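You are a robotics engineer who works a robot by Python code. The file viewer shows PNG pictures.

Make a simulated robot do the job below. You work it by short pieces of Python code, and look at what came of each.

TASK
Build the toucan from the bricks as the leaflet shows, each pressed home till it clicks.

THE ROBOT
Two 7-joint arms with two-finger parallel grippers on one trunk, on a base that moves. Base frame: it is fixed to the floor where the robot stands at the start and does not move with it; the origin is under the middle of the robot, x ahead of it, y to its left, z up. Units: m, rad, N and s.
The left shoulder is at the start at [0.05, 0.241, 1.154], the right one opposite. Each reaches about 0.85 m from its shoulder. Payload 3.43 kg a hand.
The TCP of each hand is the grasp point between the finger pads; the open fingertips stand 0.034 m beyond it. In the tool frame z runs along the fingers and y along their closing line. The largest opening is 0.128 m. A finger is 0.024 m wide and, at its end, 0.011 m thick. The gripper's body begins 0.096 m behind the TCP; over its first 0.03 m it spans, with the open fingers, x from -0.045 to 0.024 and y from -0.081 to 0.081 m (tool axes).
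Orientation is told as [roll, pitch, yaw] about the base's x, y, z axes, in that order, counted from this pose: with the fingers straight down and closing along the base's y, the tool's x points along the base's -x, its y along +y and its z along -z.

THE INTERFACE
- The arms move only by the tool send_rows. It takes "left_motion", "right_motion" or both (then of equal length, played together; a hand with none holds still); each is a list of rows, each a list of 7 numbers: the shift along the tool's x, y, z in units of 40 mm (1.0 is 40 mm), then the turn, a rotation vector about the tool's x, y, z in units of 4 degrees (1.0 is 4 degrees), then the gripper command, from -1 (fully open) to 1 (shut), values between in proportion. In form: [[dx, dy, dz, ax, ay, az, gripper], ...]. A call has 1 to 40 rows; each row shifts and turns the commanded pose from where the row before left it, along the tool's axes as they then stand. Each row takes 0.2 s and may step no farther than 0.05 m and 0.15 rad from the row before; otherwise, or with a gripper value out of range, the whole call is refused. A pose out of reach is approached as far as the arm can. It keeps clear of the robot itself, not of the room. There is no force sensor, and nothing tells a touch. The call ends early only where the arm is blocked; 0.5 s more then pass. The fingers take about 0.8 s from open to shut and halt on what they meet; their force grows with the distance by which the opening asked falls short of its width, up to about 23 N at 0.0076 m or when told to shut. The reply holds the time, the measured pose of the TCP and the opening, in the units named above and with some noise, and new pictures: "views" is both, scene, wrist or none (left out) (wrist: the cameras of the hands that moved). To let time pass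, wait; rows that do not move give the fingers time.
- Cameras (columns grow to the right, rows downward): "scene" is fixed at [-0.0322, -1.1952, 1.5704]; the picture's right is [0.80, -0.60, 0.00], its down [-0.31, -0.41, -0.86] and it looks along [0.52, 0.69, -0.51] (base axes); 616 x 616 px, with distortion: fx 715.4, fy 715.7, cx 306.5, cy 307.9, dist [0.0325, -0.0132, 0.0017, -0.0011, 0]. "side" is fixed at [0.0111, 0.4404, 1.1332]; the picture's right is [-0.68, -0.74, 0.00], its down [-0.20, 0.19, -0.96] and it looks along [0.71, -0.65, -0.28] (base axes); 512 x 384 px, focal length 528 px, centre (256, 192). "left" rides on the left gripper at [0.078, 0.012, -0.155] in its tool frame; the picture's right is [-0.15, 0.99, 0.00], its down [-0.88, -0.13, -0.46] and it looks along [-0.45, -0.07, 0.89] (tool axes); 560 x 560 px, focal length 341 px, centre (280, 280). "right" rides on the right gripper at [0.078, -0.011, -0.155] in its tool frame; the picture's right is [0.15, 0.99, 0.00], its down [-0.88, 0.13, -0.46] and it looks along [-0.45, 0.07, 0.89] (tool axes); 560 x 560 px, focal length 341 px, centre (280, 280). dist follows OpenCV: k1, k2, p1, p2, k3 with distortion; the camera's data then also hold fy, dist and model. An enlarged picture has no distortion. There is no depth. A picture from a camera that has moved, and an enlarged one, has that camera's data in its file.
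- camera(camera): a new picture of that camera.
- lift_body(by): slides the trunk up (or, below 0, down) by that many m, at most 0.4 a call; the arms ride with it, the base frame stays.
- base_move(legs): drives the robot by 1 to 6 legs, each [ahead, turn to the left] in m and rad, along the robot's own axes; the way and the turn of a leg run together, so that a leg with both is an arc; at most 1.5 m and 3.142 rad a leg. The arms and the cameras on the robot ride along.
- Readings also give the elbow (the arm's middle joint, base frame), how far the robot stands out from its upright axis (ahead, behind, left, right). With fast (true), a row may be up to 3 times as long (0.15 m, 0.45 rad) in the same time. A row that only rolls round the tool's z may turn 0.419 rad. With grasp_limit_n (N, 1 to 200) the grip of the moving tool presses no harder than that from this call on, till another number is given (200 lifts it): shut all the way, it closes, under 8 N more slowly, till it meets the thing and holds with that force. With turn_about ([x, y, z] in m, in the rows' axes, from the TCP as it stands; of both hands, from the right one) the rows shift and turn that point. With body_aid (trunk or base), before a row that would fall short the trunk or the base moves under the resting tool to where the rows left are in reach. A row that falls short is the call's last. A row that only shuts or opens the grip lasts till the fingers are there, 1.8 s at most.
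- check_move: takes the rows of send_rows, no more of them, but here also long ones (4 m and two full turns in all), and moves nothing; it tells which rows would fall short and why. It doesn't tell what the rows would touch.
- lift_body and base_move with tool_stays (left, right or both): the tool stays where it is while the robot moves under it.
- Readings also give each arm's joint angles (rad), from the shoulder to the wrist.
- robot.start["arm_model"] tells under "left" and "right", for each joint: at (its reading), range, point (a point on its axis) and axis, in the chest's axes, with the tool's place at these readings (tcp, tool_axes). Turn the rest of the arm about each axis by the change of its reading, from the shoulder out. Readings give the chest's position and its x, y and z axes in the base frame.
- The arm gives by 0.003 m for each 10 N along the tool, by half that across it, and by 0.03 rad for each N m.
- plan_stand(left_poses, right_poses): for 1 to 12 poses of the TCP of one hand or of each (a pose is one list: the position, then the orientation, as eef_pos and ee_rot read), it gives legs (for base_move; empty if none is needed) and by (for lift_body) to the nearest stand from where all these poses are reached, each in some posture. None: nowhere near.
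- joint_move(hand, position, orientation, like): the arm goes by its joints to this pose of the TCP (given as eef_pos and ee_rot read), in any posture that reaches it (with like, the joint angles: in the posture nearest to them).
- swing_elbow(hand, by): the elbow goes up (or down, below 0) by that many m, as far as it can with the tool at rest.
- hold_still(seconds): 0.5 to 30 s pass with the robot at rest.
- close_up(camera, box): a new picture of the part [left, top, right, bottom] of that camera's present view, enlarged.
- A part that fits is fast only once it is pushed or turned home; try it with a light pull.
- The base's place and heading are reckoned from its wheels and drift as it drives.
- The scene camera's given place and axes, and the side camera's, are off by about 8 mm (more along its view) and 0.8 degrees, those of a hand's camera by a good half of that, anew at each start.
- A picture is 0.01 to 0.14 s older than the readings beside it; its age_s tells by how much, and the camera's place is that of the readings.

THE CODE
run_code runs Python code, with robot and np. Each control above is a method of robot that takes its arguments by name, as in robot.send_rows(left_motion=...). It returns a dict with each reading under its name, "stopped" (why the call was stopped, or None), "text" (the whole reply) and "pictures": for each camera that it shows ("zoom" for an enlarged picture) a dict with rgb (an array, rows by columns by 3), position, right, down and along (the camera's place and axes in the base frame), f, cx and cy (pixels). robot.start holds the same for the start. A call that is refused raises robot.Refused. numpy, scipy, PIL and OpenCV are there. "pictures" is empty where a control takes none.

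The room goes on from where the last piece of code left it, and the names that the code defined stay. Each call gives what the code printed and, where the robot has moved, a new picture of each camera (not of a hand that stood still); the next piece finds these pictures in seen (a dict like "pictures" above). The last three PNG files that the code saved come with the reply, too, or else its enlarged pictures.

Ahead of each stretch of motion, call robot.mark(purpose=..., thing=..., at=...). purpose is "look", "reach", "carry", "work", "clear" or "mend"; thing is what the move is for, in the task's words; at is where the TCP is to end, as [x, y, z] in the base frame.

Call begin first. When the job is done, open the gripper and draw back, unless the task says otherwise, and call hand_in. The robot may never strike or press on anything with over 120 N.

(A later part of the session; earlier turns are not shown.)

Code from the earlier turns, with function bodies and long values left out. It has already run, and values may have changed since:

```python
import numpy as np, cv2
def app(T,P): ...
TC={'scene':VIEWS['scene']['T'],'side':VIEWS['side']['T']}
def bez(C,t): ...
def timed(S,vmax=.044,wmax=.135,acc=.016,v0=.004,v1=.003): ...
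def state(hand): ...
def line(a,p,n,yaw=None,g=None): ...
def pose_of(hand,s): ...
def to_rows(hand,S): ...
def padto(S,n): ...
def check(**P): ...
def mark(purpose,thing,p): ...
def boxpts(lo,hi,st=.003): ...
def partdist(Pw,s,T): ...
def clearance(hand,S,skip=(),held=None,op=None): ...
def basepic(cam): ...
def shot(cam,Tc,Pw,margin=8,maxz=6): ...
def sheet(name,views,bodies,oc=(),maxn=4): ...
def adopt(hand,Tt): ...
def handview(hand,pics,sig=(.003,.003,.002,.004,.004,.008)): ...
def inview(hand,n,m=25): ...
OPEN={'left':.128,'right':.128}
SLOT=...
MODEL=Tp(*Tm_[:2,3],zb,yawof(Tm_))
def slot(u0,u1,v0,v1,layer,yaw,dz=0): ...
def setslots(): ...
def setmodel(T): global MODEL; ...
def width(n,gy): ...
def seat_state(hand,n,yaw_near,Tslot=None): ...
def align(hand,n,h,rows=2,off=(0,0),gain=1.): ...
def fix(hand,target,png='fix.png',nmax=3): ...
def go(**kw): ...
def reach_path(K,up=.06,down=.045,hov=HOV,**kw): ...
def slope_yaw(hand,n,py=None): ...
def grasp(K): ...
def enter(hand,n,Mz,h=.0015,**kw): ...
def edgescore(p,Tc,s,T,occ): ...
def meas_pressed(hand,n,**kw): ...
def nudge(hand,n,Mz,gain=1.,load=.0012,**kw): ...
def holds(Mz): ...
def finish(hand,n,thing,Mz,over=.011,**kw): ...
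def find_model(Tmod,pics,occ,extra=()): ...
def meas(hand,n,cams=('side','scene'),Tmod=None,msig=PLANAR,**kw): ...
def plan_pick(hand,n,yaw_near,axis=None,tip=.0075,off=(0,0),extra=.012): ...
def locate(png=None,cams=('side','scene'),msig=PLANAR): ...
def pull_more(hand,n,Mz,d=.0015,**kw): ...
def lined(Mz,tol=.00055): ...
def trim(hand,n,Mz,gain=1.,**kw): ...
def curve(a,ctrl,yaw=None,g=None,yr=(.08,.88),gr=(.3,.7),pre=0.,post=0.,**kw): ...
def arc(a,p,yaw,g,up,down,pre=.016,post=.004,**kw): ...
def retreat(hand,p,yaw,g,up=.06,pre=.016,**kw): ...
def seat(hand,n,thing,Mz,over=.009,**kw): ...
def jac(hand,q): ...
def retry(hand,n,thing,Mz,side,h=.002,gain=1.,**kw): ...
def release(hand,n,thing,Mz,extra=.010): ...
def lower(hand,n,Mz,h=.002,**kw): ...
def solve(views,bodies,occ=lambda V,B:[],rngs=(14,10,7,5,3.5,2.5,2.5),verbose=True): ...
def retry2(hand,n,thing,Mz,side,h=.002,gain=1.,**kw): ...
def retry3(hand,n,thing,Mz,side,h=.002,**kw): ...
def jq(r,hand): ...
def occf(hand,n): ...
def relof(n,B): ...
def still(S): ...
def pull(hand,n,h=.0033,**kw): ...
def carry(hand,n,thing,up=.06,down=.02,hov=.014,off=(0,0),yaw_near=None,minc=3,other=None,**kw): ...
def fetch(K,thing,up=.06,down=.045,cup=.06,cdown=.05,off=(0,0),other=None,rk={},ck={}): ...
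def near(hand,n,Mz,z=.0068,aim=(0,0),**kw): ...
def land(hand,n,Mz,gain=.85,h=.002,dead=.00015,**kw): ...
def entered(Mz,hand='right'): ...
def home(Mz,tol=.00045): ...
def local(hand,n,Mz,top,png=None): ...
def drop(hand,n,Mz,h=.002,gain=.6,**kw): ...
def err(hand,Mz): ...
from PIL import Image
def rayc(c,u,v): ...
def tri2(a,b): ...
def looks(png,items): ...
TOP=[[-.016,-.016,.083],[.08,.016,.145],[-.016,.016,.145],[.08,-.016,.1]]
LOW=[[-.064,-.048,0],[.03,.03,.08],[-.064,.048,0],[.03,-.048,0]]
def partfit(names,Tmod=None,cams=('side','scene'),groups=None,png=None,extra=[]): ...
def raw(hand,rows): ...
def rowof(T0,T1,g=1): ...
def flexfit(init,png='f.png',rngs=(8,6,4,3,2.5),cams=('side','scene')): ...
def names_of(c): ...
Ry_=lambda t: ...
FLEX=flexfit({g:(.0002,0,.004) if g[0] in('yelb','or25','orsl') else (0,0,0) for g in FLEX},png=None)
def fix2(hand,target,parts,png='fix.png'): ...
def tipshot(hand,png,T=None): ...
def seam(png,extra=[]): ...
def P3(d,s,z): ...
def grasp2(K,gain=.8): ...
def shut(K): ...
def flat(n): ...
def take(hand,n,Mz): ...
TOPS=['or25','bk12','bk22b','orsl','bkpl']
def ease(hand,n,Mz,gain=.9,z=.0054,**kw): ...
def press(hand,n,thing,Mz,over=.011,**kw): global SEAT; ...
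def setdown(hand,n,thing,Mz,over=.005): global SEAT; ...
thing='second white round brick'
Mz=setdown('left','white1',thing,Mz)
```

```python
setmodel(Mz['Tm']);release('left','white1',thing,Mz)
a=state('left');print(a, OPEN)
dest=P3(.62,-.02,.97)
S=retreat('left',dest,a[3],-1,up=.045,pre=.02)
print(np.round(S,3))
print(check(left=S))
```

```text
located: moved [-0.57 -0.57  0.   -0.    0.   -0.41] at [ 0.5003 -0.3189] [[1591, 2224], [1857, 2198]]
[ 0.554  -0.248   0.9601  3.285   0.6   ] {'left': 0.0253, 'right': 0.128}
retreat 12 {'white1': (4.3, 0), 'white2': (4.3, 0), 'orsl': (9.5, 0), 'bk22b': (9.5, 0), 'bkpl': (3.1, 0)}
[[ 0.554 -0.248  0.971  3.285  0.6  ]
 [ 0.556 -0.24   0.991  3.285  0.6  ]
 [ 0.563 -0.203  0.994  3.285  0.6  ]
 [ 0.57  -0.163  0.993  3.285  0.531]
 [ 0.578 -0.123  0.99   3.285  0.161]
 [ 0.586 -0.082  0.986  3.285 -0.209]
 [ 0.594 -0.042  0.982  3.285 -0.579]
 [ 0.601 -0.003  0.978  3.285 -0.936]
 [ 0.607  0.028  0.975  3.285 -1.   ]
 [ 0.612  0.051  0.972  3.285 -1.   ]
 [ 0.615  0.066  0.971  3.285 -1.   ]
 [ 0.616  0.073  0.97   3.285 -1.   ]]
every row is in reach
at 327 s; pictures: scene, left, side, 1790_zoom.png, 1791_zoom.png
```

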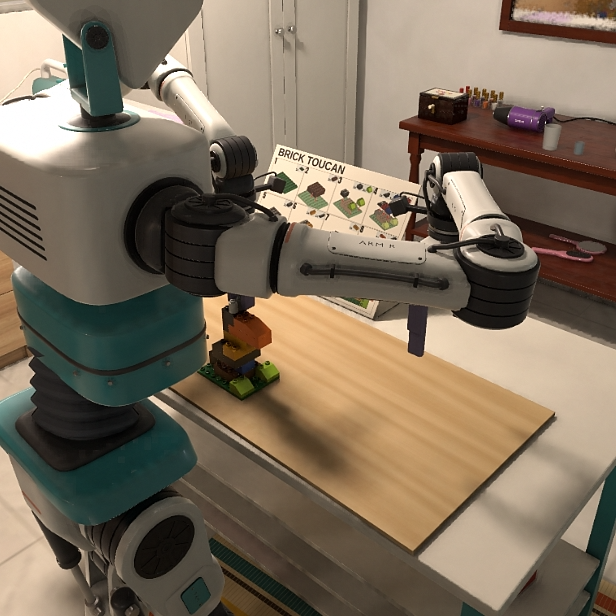

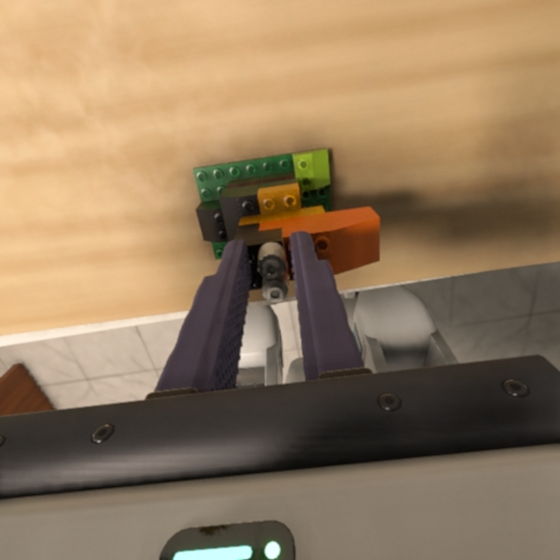

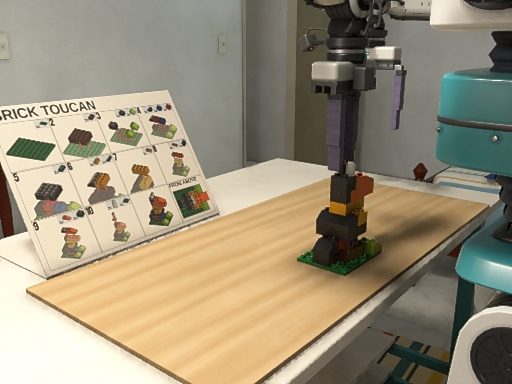

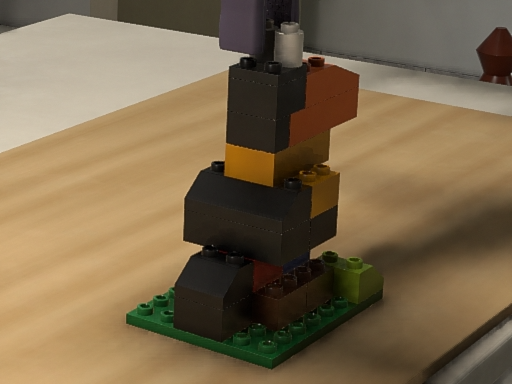

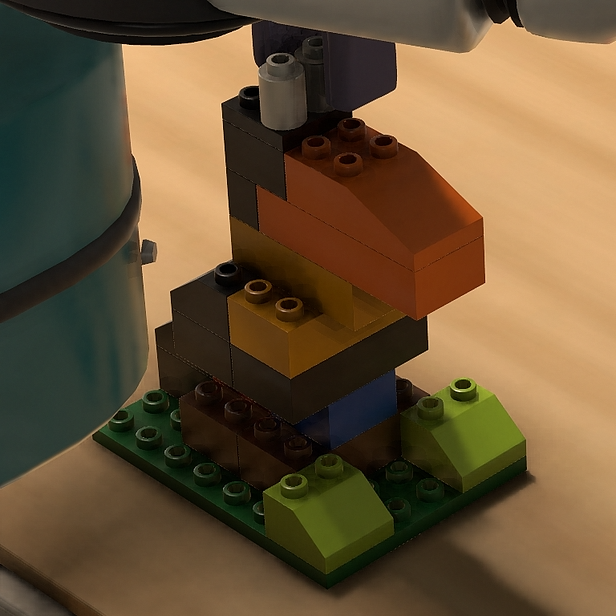

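```python
print(FLEX)
o=flexfit({g:(0,0,0) for g in FLEX},png=None)
looks('l.png',[('side',TOP),('side',LOW),('scene',TOP),('scene',LOW)])
```

```text
{('plate', 'lime1', 'lime2'): array([[ 1.    , -0.0002, -0.0003, -0.0001],
       [ 0.0002,  1.    ,  0.0008, -0.0007],
       [ 0.0003, -0.0008,  1.    ,  0.    ],
       [ 0.    ,  0.    ,  0.    ,  1.    ]]), ('brown1', 'brown2', 'bk22a', 'bksl2'): array([[ 1.    ,  0.0005, -0.0013, -0.0002],
       [-0.0005,  1.    ,  0.0048, -0.0006],
       [ 0.0013, -0.0048,  1.    ,  0.    ],
       [ 0.    ,  0.    ,  0.    ,  1.    ]]), ('bk24a', 'bk24b', 'bksl4', 'yela'): array([[ 1.    ,  0.0002,  0.0012, -0.0002],
       [-0.0002,  1.    ,  0.0024, -0.0005],
       [-0.0012, -0.0024,  1.    ,  0.    ],
       [ 0.    ,  0.    ,  0.    ,  1.    ]]), ('yelb',): array([[ 1.    ,  0.0003,  0.0039, -0.0001],
       [-0.0002,  1.    , -0.0013, -0.0004],
       [-0.0039,  0.0013,  1.    , -0.0002],
       [ 0.    ,  0.    ,  0.    ,  1.    ]]), ('or25', 'bk12', 'bk22b'): array([[ 1.    ,  0.0008,  0.0033, -0.0001],
       [-0.0008,  1.    ,  0.0016, -0.0005],
       [-0.0033, -0.0016,  1.    , -0.0001],
       [ 0.    ,  0.    ,  0.    ,  1.    ]]), ('orsl',): array([[ 1.    , -0.0001,  0.0058, -0.0001],
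       [ 0.0001,  1.    , -0.0014, -0.0006],
       [-0.0058,  0.0014,  1.    , -0.0001],
       [ 0.    ,  0.    ,  0.    ,  1.    ]])}
plate    [ 0.09 -0.19  0.01 -0.8  -0.39  0.39] ['587/677', '1565/1782']
brown1   [ 0.04 -0.14  0.03 -4.53 -1.34 -0.53] ['502/730', '607/991']
bk24a    [ 0.04 -0.02  0.08 -4.63  1.78 -0.36] ['665/946', '962/1152']
yelb     [-0.04  0.17 -0.05 -1.89  8.84 -0.88] ['145/196', '165/204']
or25     [ 0.17  0.2  -0.07 -5.67  2.27 -0.83] ['369/557', '546/799']
orsl     [ 0.1   0.15  0.02 -0.3   3.67 -0.48] ['111/189', '503/585']
slope on beak [-0.09 -0.09  0.17  5.37  1.4   0.36] gaps [0.21 0.12]
at 327 s; pictures: l.png
```

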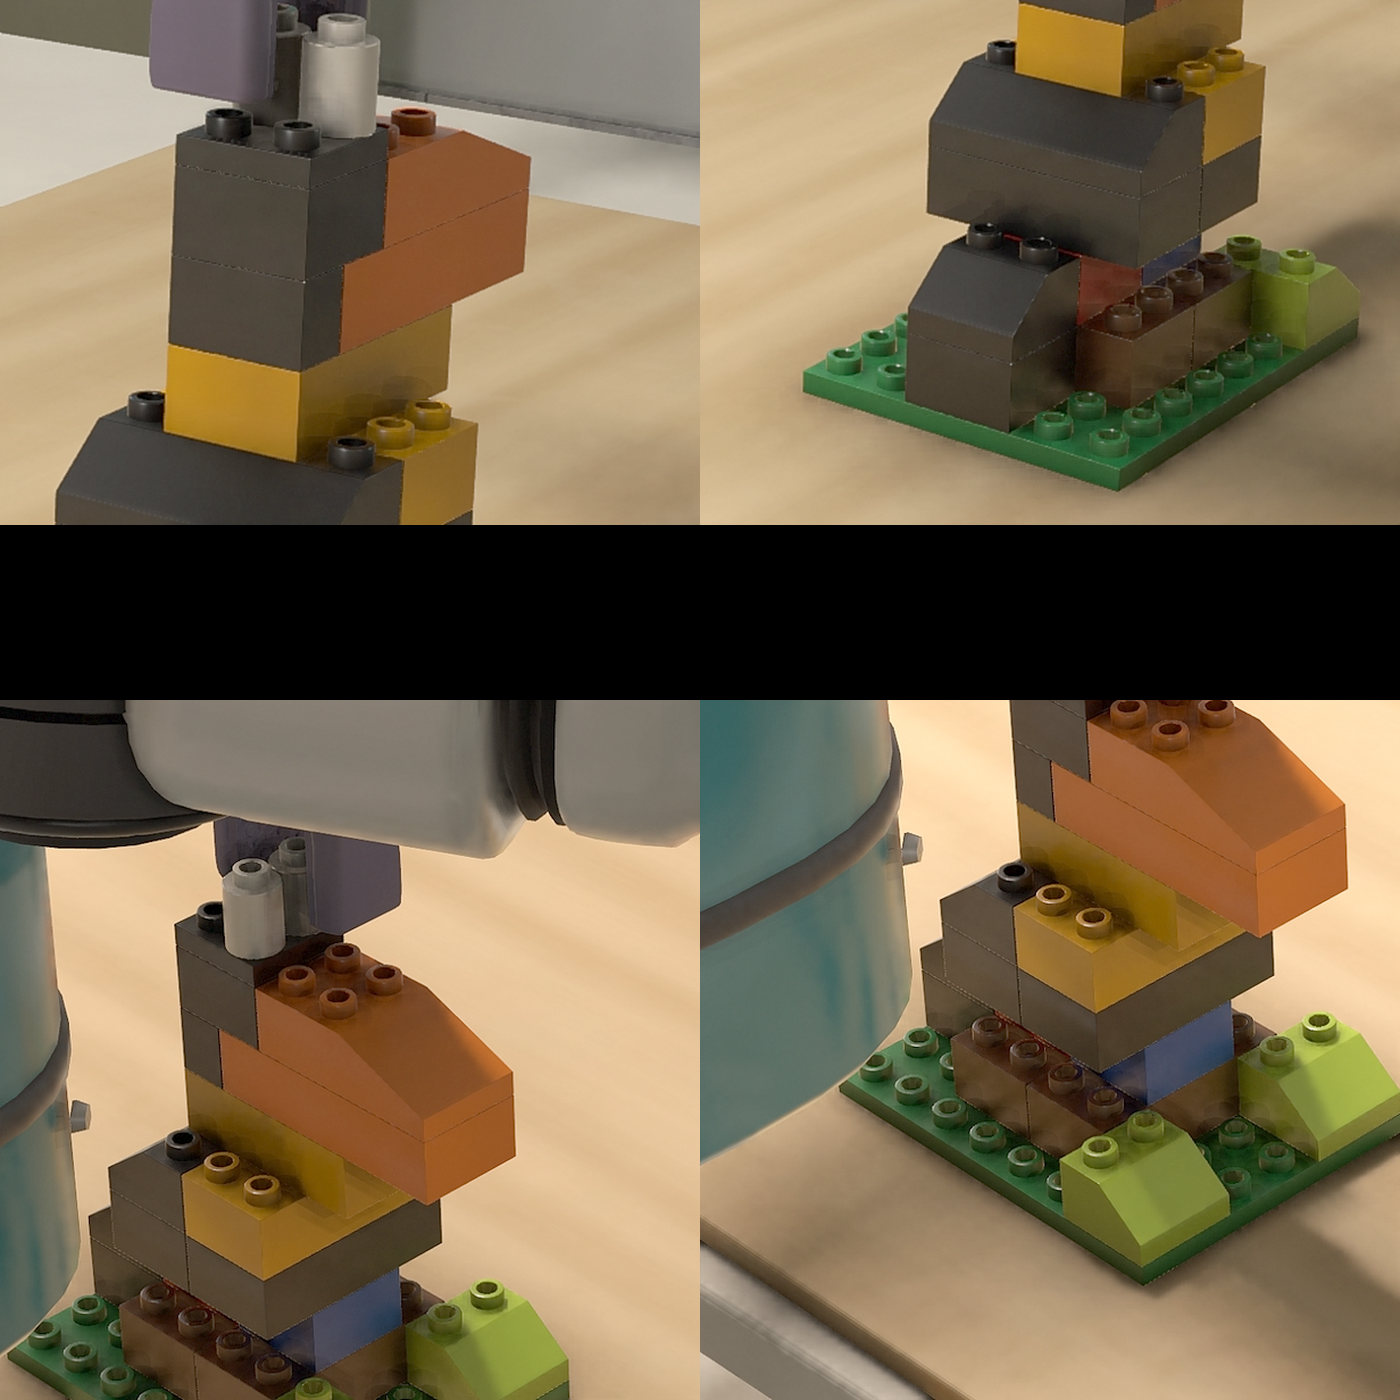

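```python
mark('clear','toucan',S[-1,:3])
r=go(left=S)
print(r['stopped'], OPEN)
```

```text
left t 329.4 rows 12 read-cmd mm [ 1.1 -2.2 -3.9] mrad [-3.  1.  5.] open 0.128 q [ 1.94  1.24 -2.07  1.94 -1.51  1.38  0.71] chest 1.2265
None {'left': 0.128, 'right': 0.128}
at 329 s; pictures: scene, left, side
```

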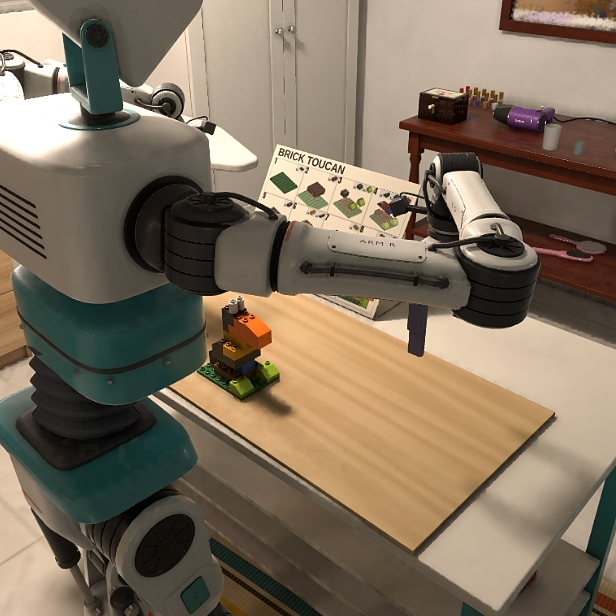

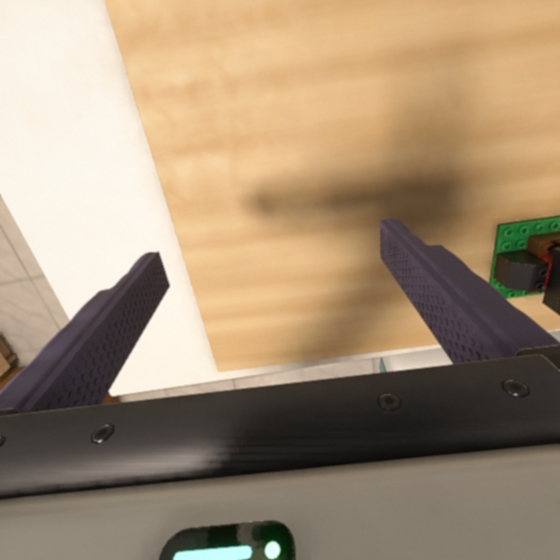

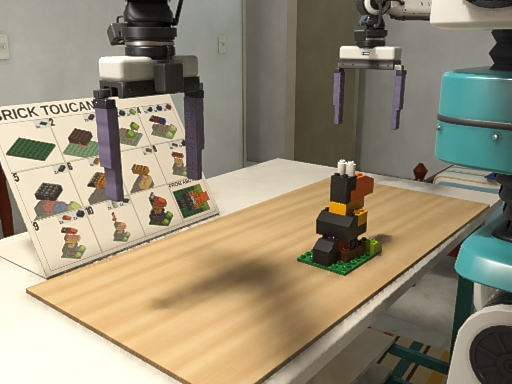

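```python
locate()
o=flexfit({g:(0,0,0) for g in list(FLEX)+[('bkpl','white1','white2')]},png=None)
ims=[]
for c,b in [('side',[95,180,225,250]),('side',[280,150,400,280]),('scene',[180,285,300,405])]:
    z=robot.close_up(camera=c,box=b)['pictures']['zoom']['rgb']
    ims.append(np.array(Image.fromarray(z).resize((int(640*z.shape[1]/z.shape[0]),640),Image.LANCZOS)))
Image.fromarray((255*(np.hstack(ims)/255.)**.75).astype(np.uint8)).save('final.png')
seam('s.png')
```

```text
located: moved [-0.01  0.01 -0.   -0.    0.   -0.11] at [ 0.5003 -0.3189] [[1759, 2269], [1966, 2249]]
plate    [ 0.04 -0.14 -0.02 -0.45 -0.43  0.08] ['628/678', '1540/1674']
brown1   [ 0.02 -0.14  0.06 -2.42 -1.3  -0.28] ['529/728', '580/935']
bk24a    [ 0.04 -0.05  0.05 -3.24  0.62 -1.17] ['767/890', '959/1056']
yelb     [ 0.03  0.15 -0.03 -1.45  9.15 -0.49] ['164/201', '190/267']
or25     [ 0.17  0.18 -0.04 -4.94  2.34 -0.92] ['373/455', '523/592']
orsl     [ 0.08  0.13  0.03  0.76  1.97 -1.18] ['109/121', '531/590']
bkpl     [ 0.07  0.3   0.07 -0.55  2.29  0.66] ['218/268', '451/494']
slope on beak [-0.11 -0.08  0.16  5.7  -0.36 -0.25] gaps [0.15 0.17]
at 329 s; pictures: s.png
```

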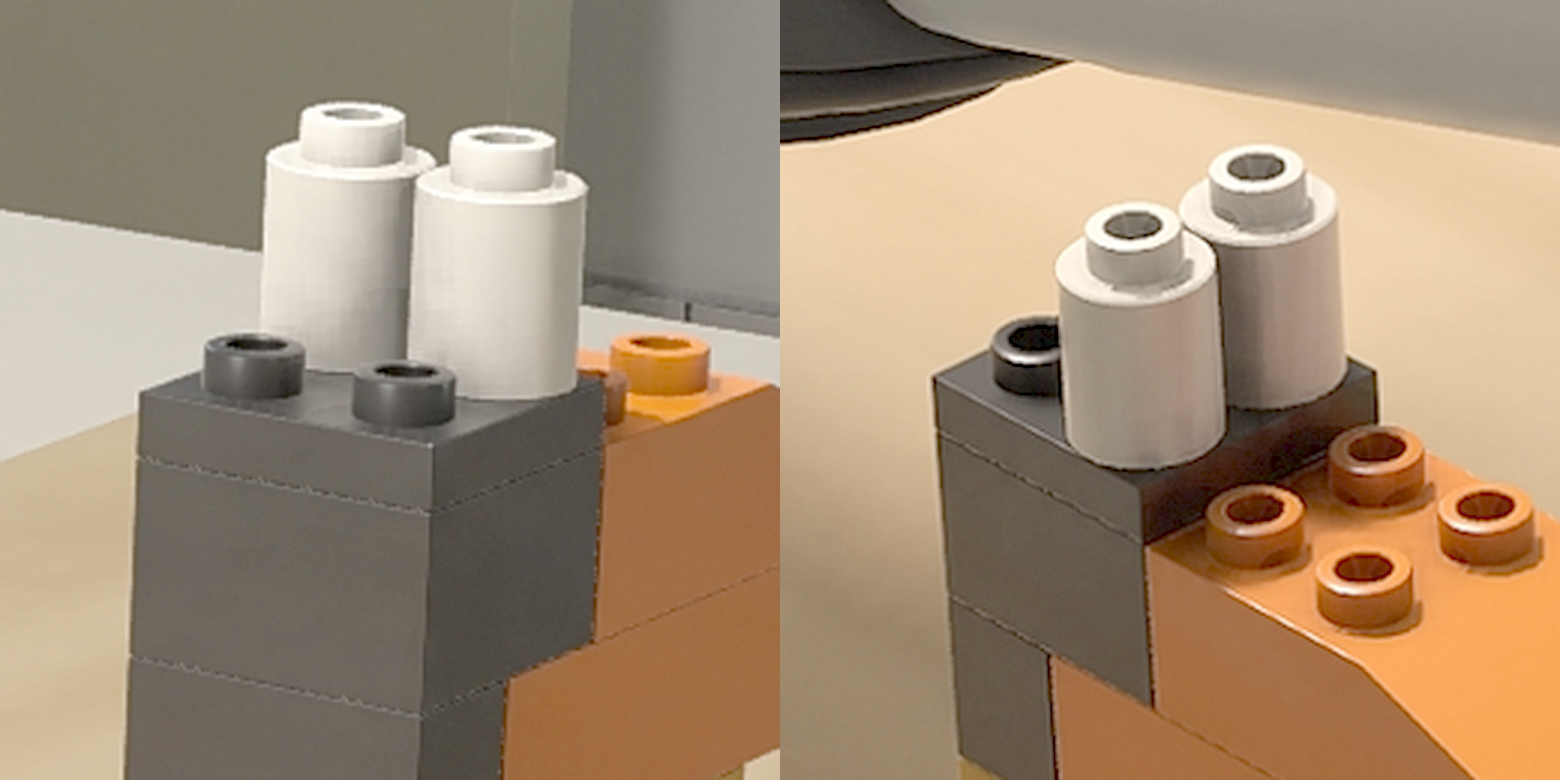

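```python
P=np.array([[-.018,-.017,.078],[.05,-.017,.078],[-.018,.017,.108],[.05,.017,.108],[-.018,-.017,.108],[.05,.017,.078]])
ims=[]
for c in('side','scene'):
    z=shot(c,TC[c],app(MODEL,P),3)
    ims.append(np.array(Image.fromarray(z['rgb']).resize((int(800*z['rgb'].shape[1]/z['rgb'].shape[0]),800),Image.LANCZOS)))
Image.fromarray((255*(np.hstack(ims)/255.)**.6).astype(np.uint8)).save('neck.png')
import os,glob
print(os.path.abspath('final.png'))
Image.open('final.png').save('final2.png')
```

```text
/workdir/runs/start0/final.png
at 329 s; pictures: neck.png
```

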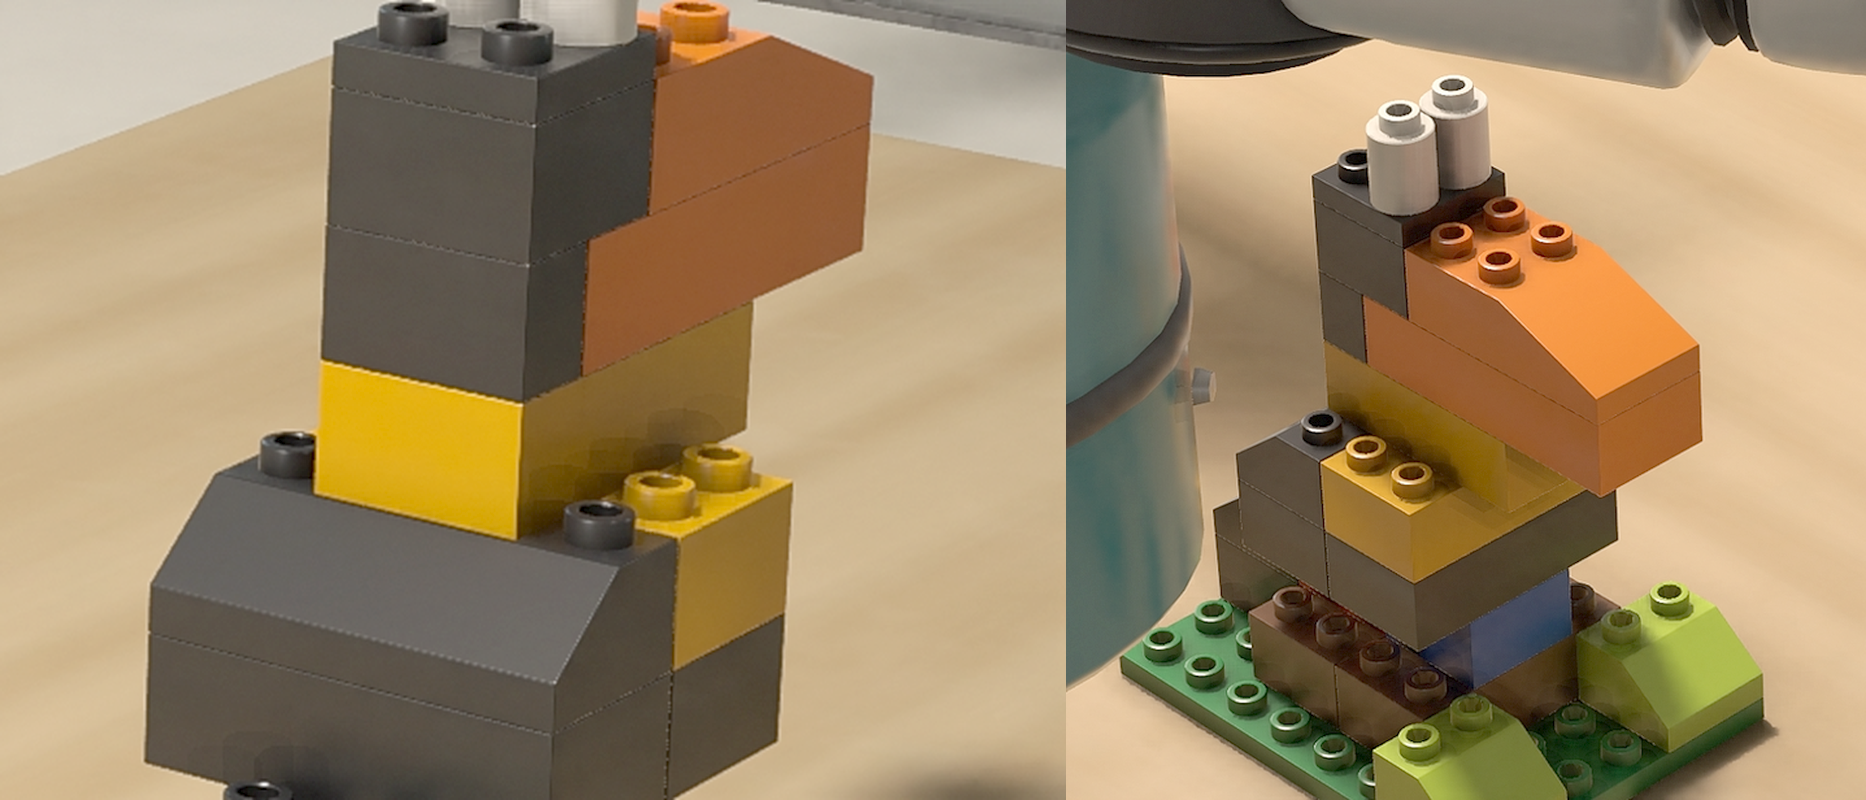

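View /workdir/runs/start0/final.png

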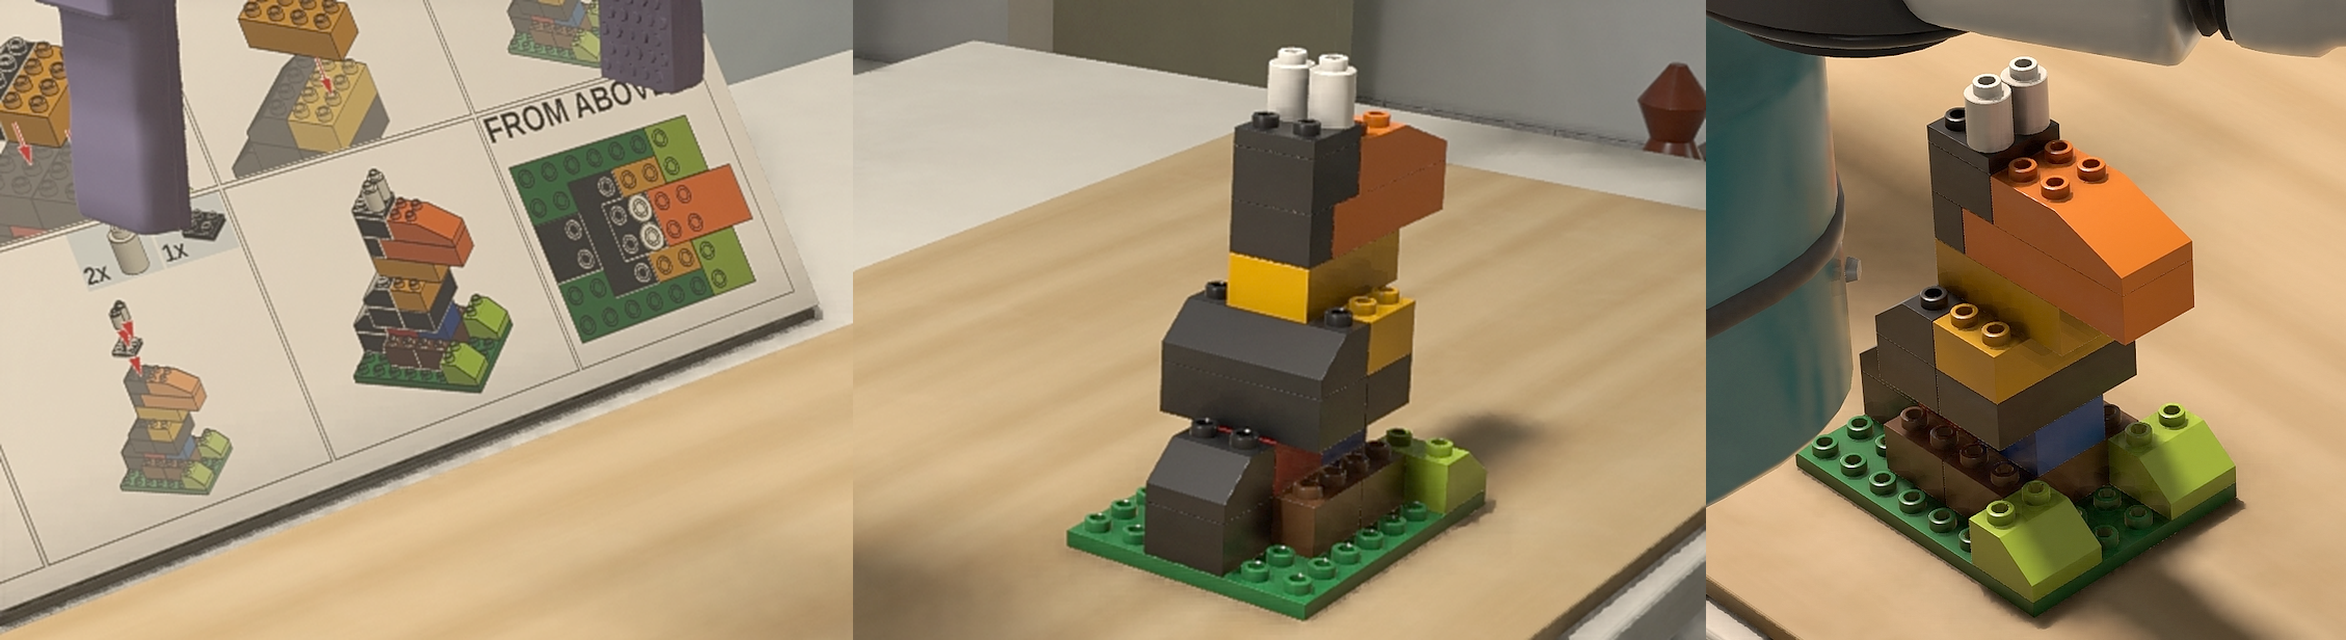

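Request:
hand_in()

```text
Handed in.
```

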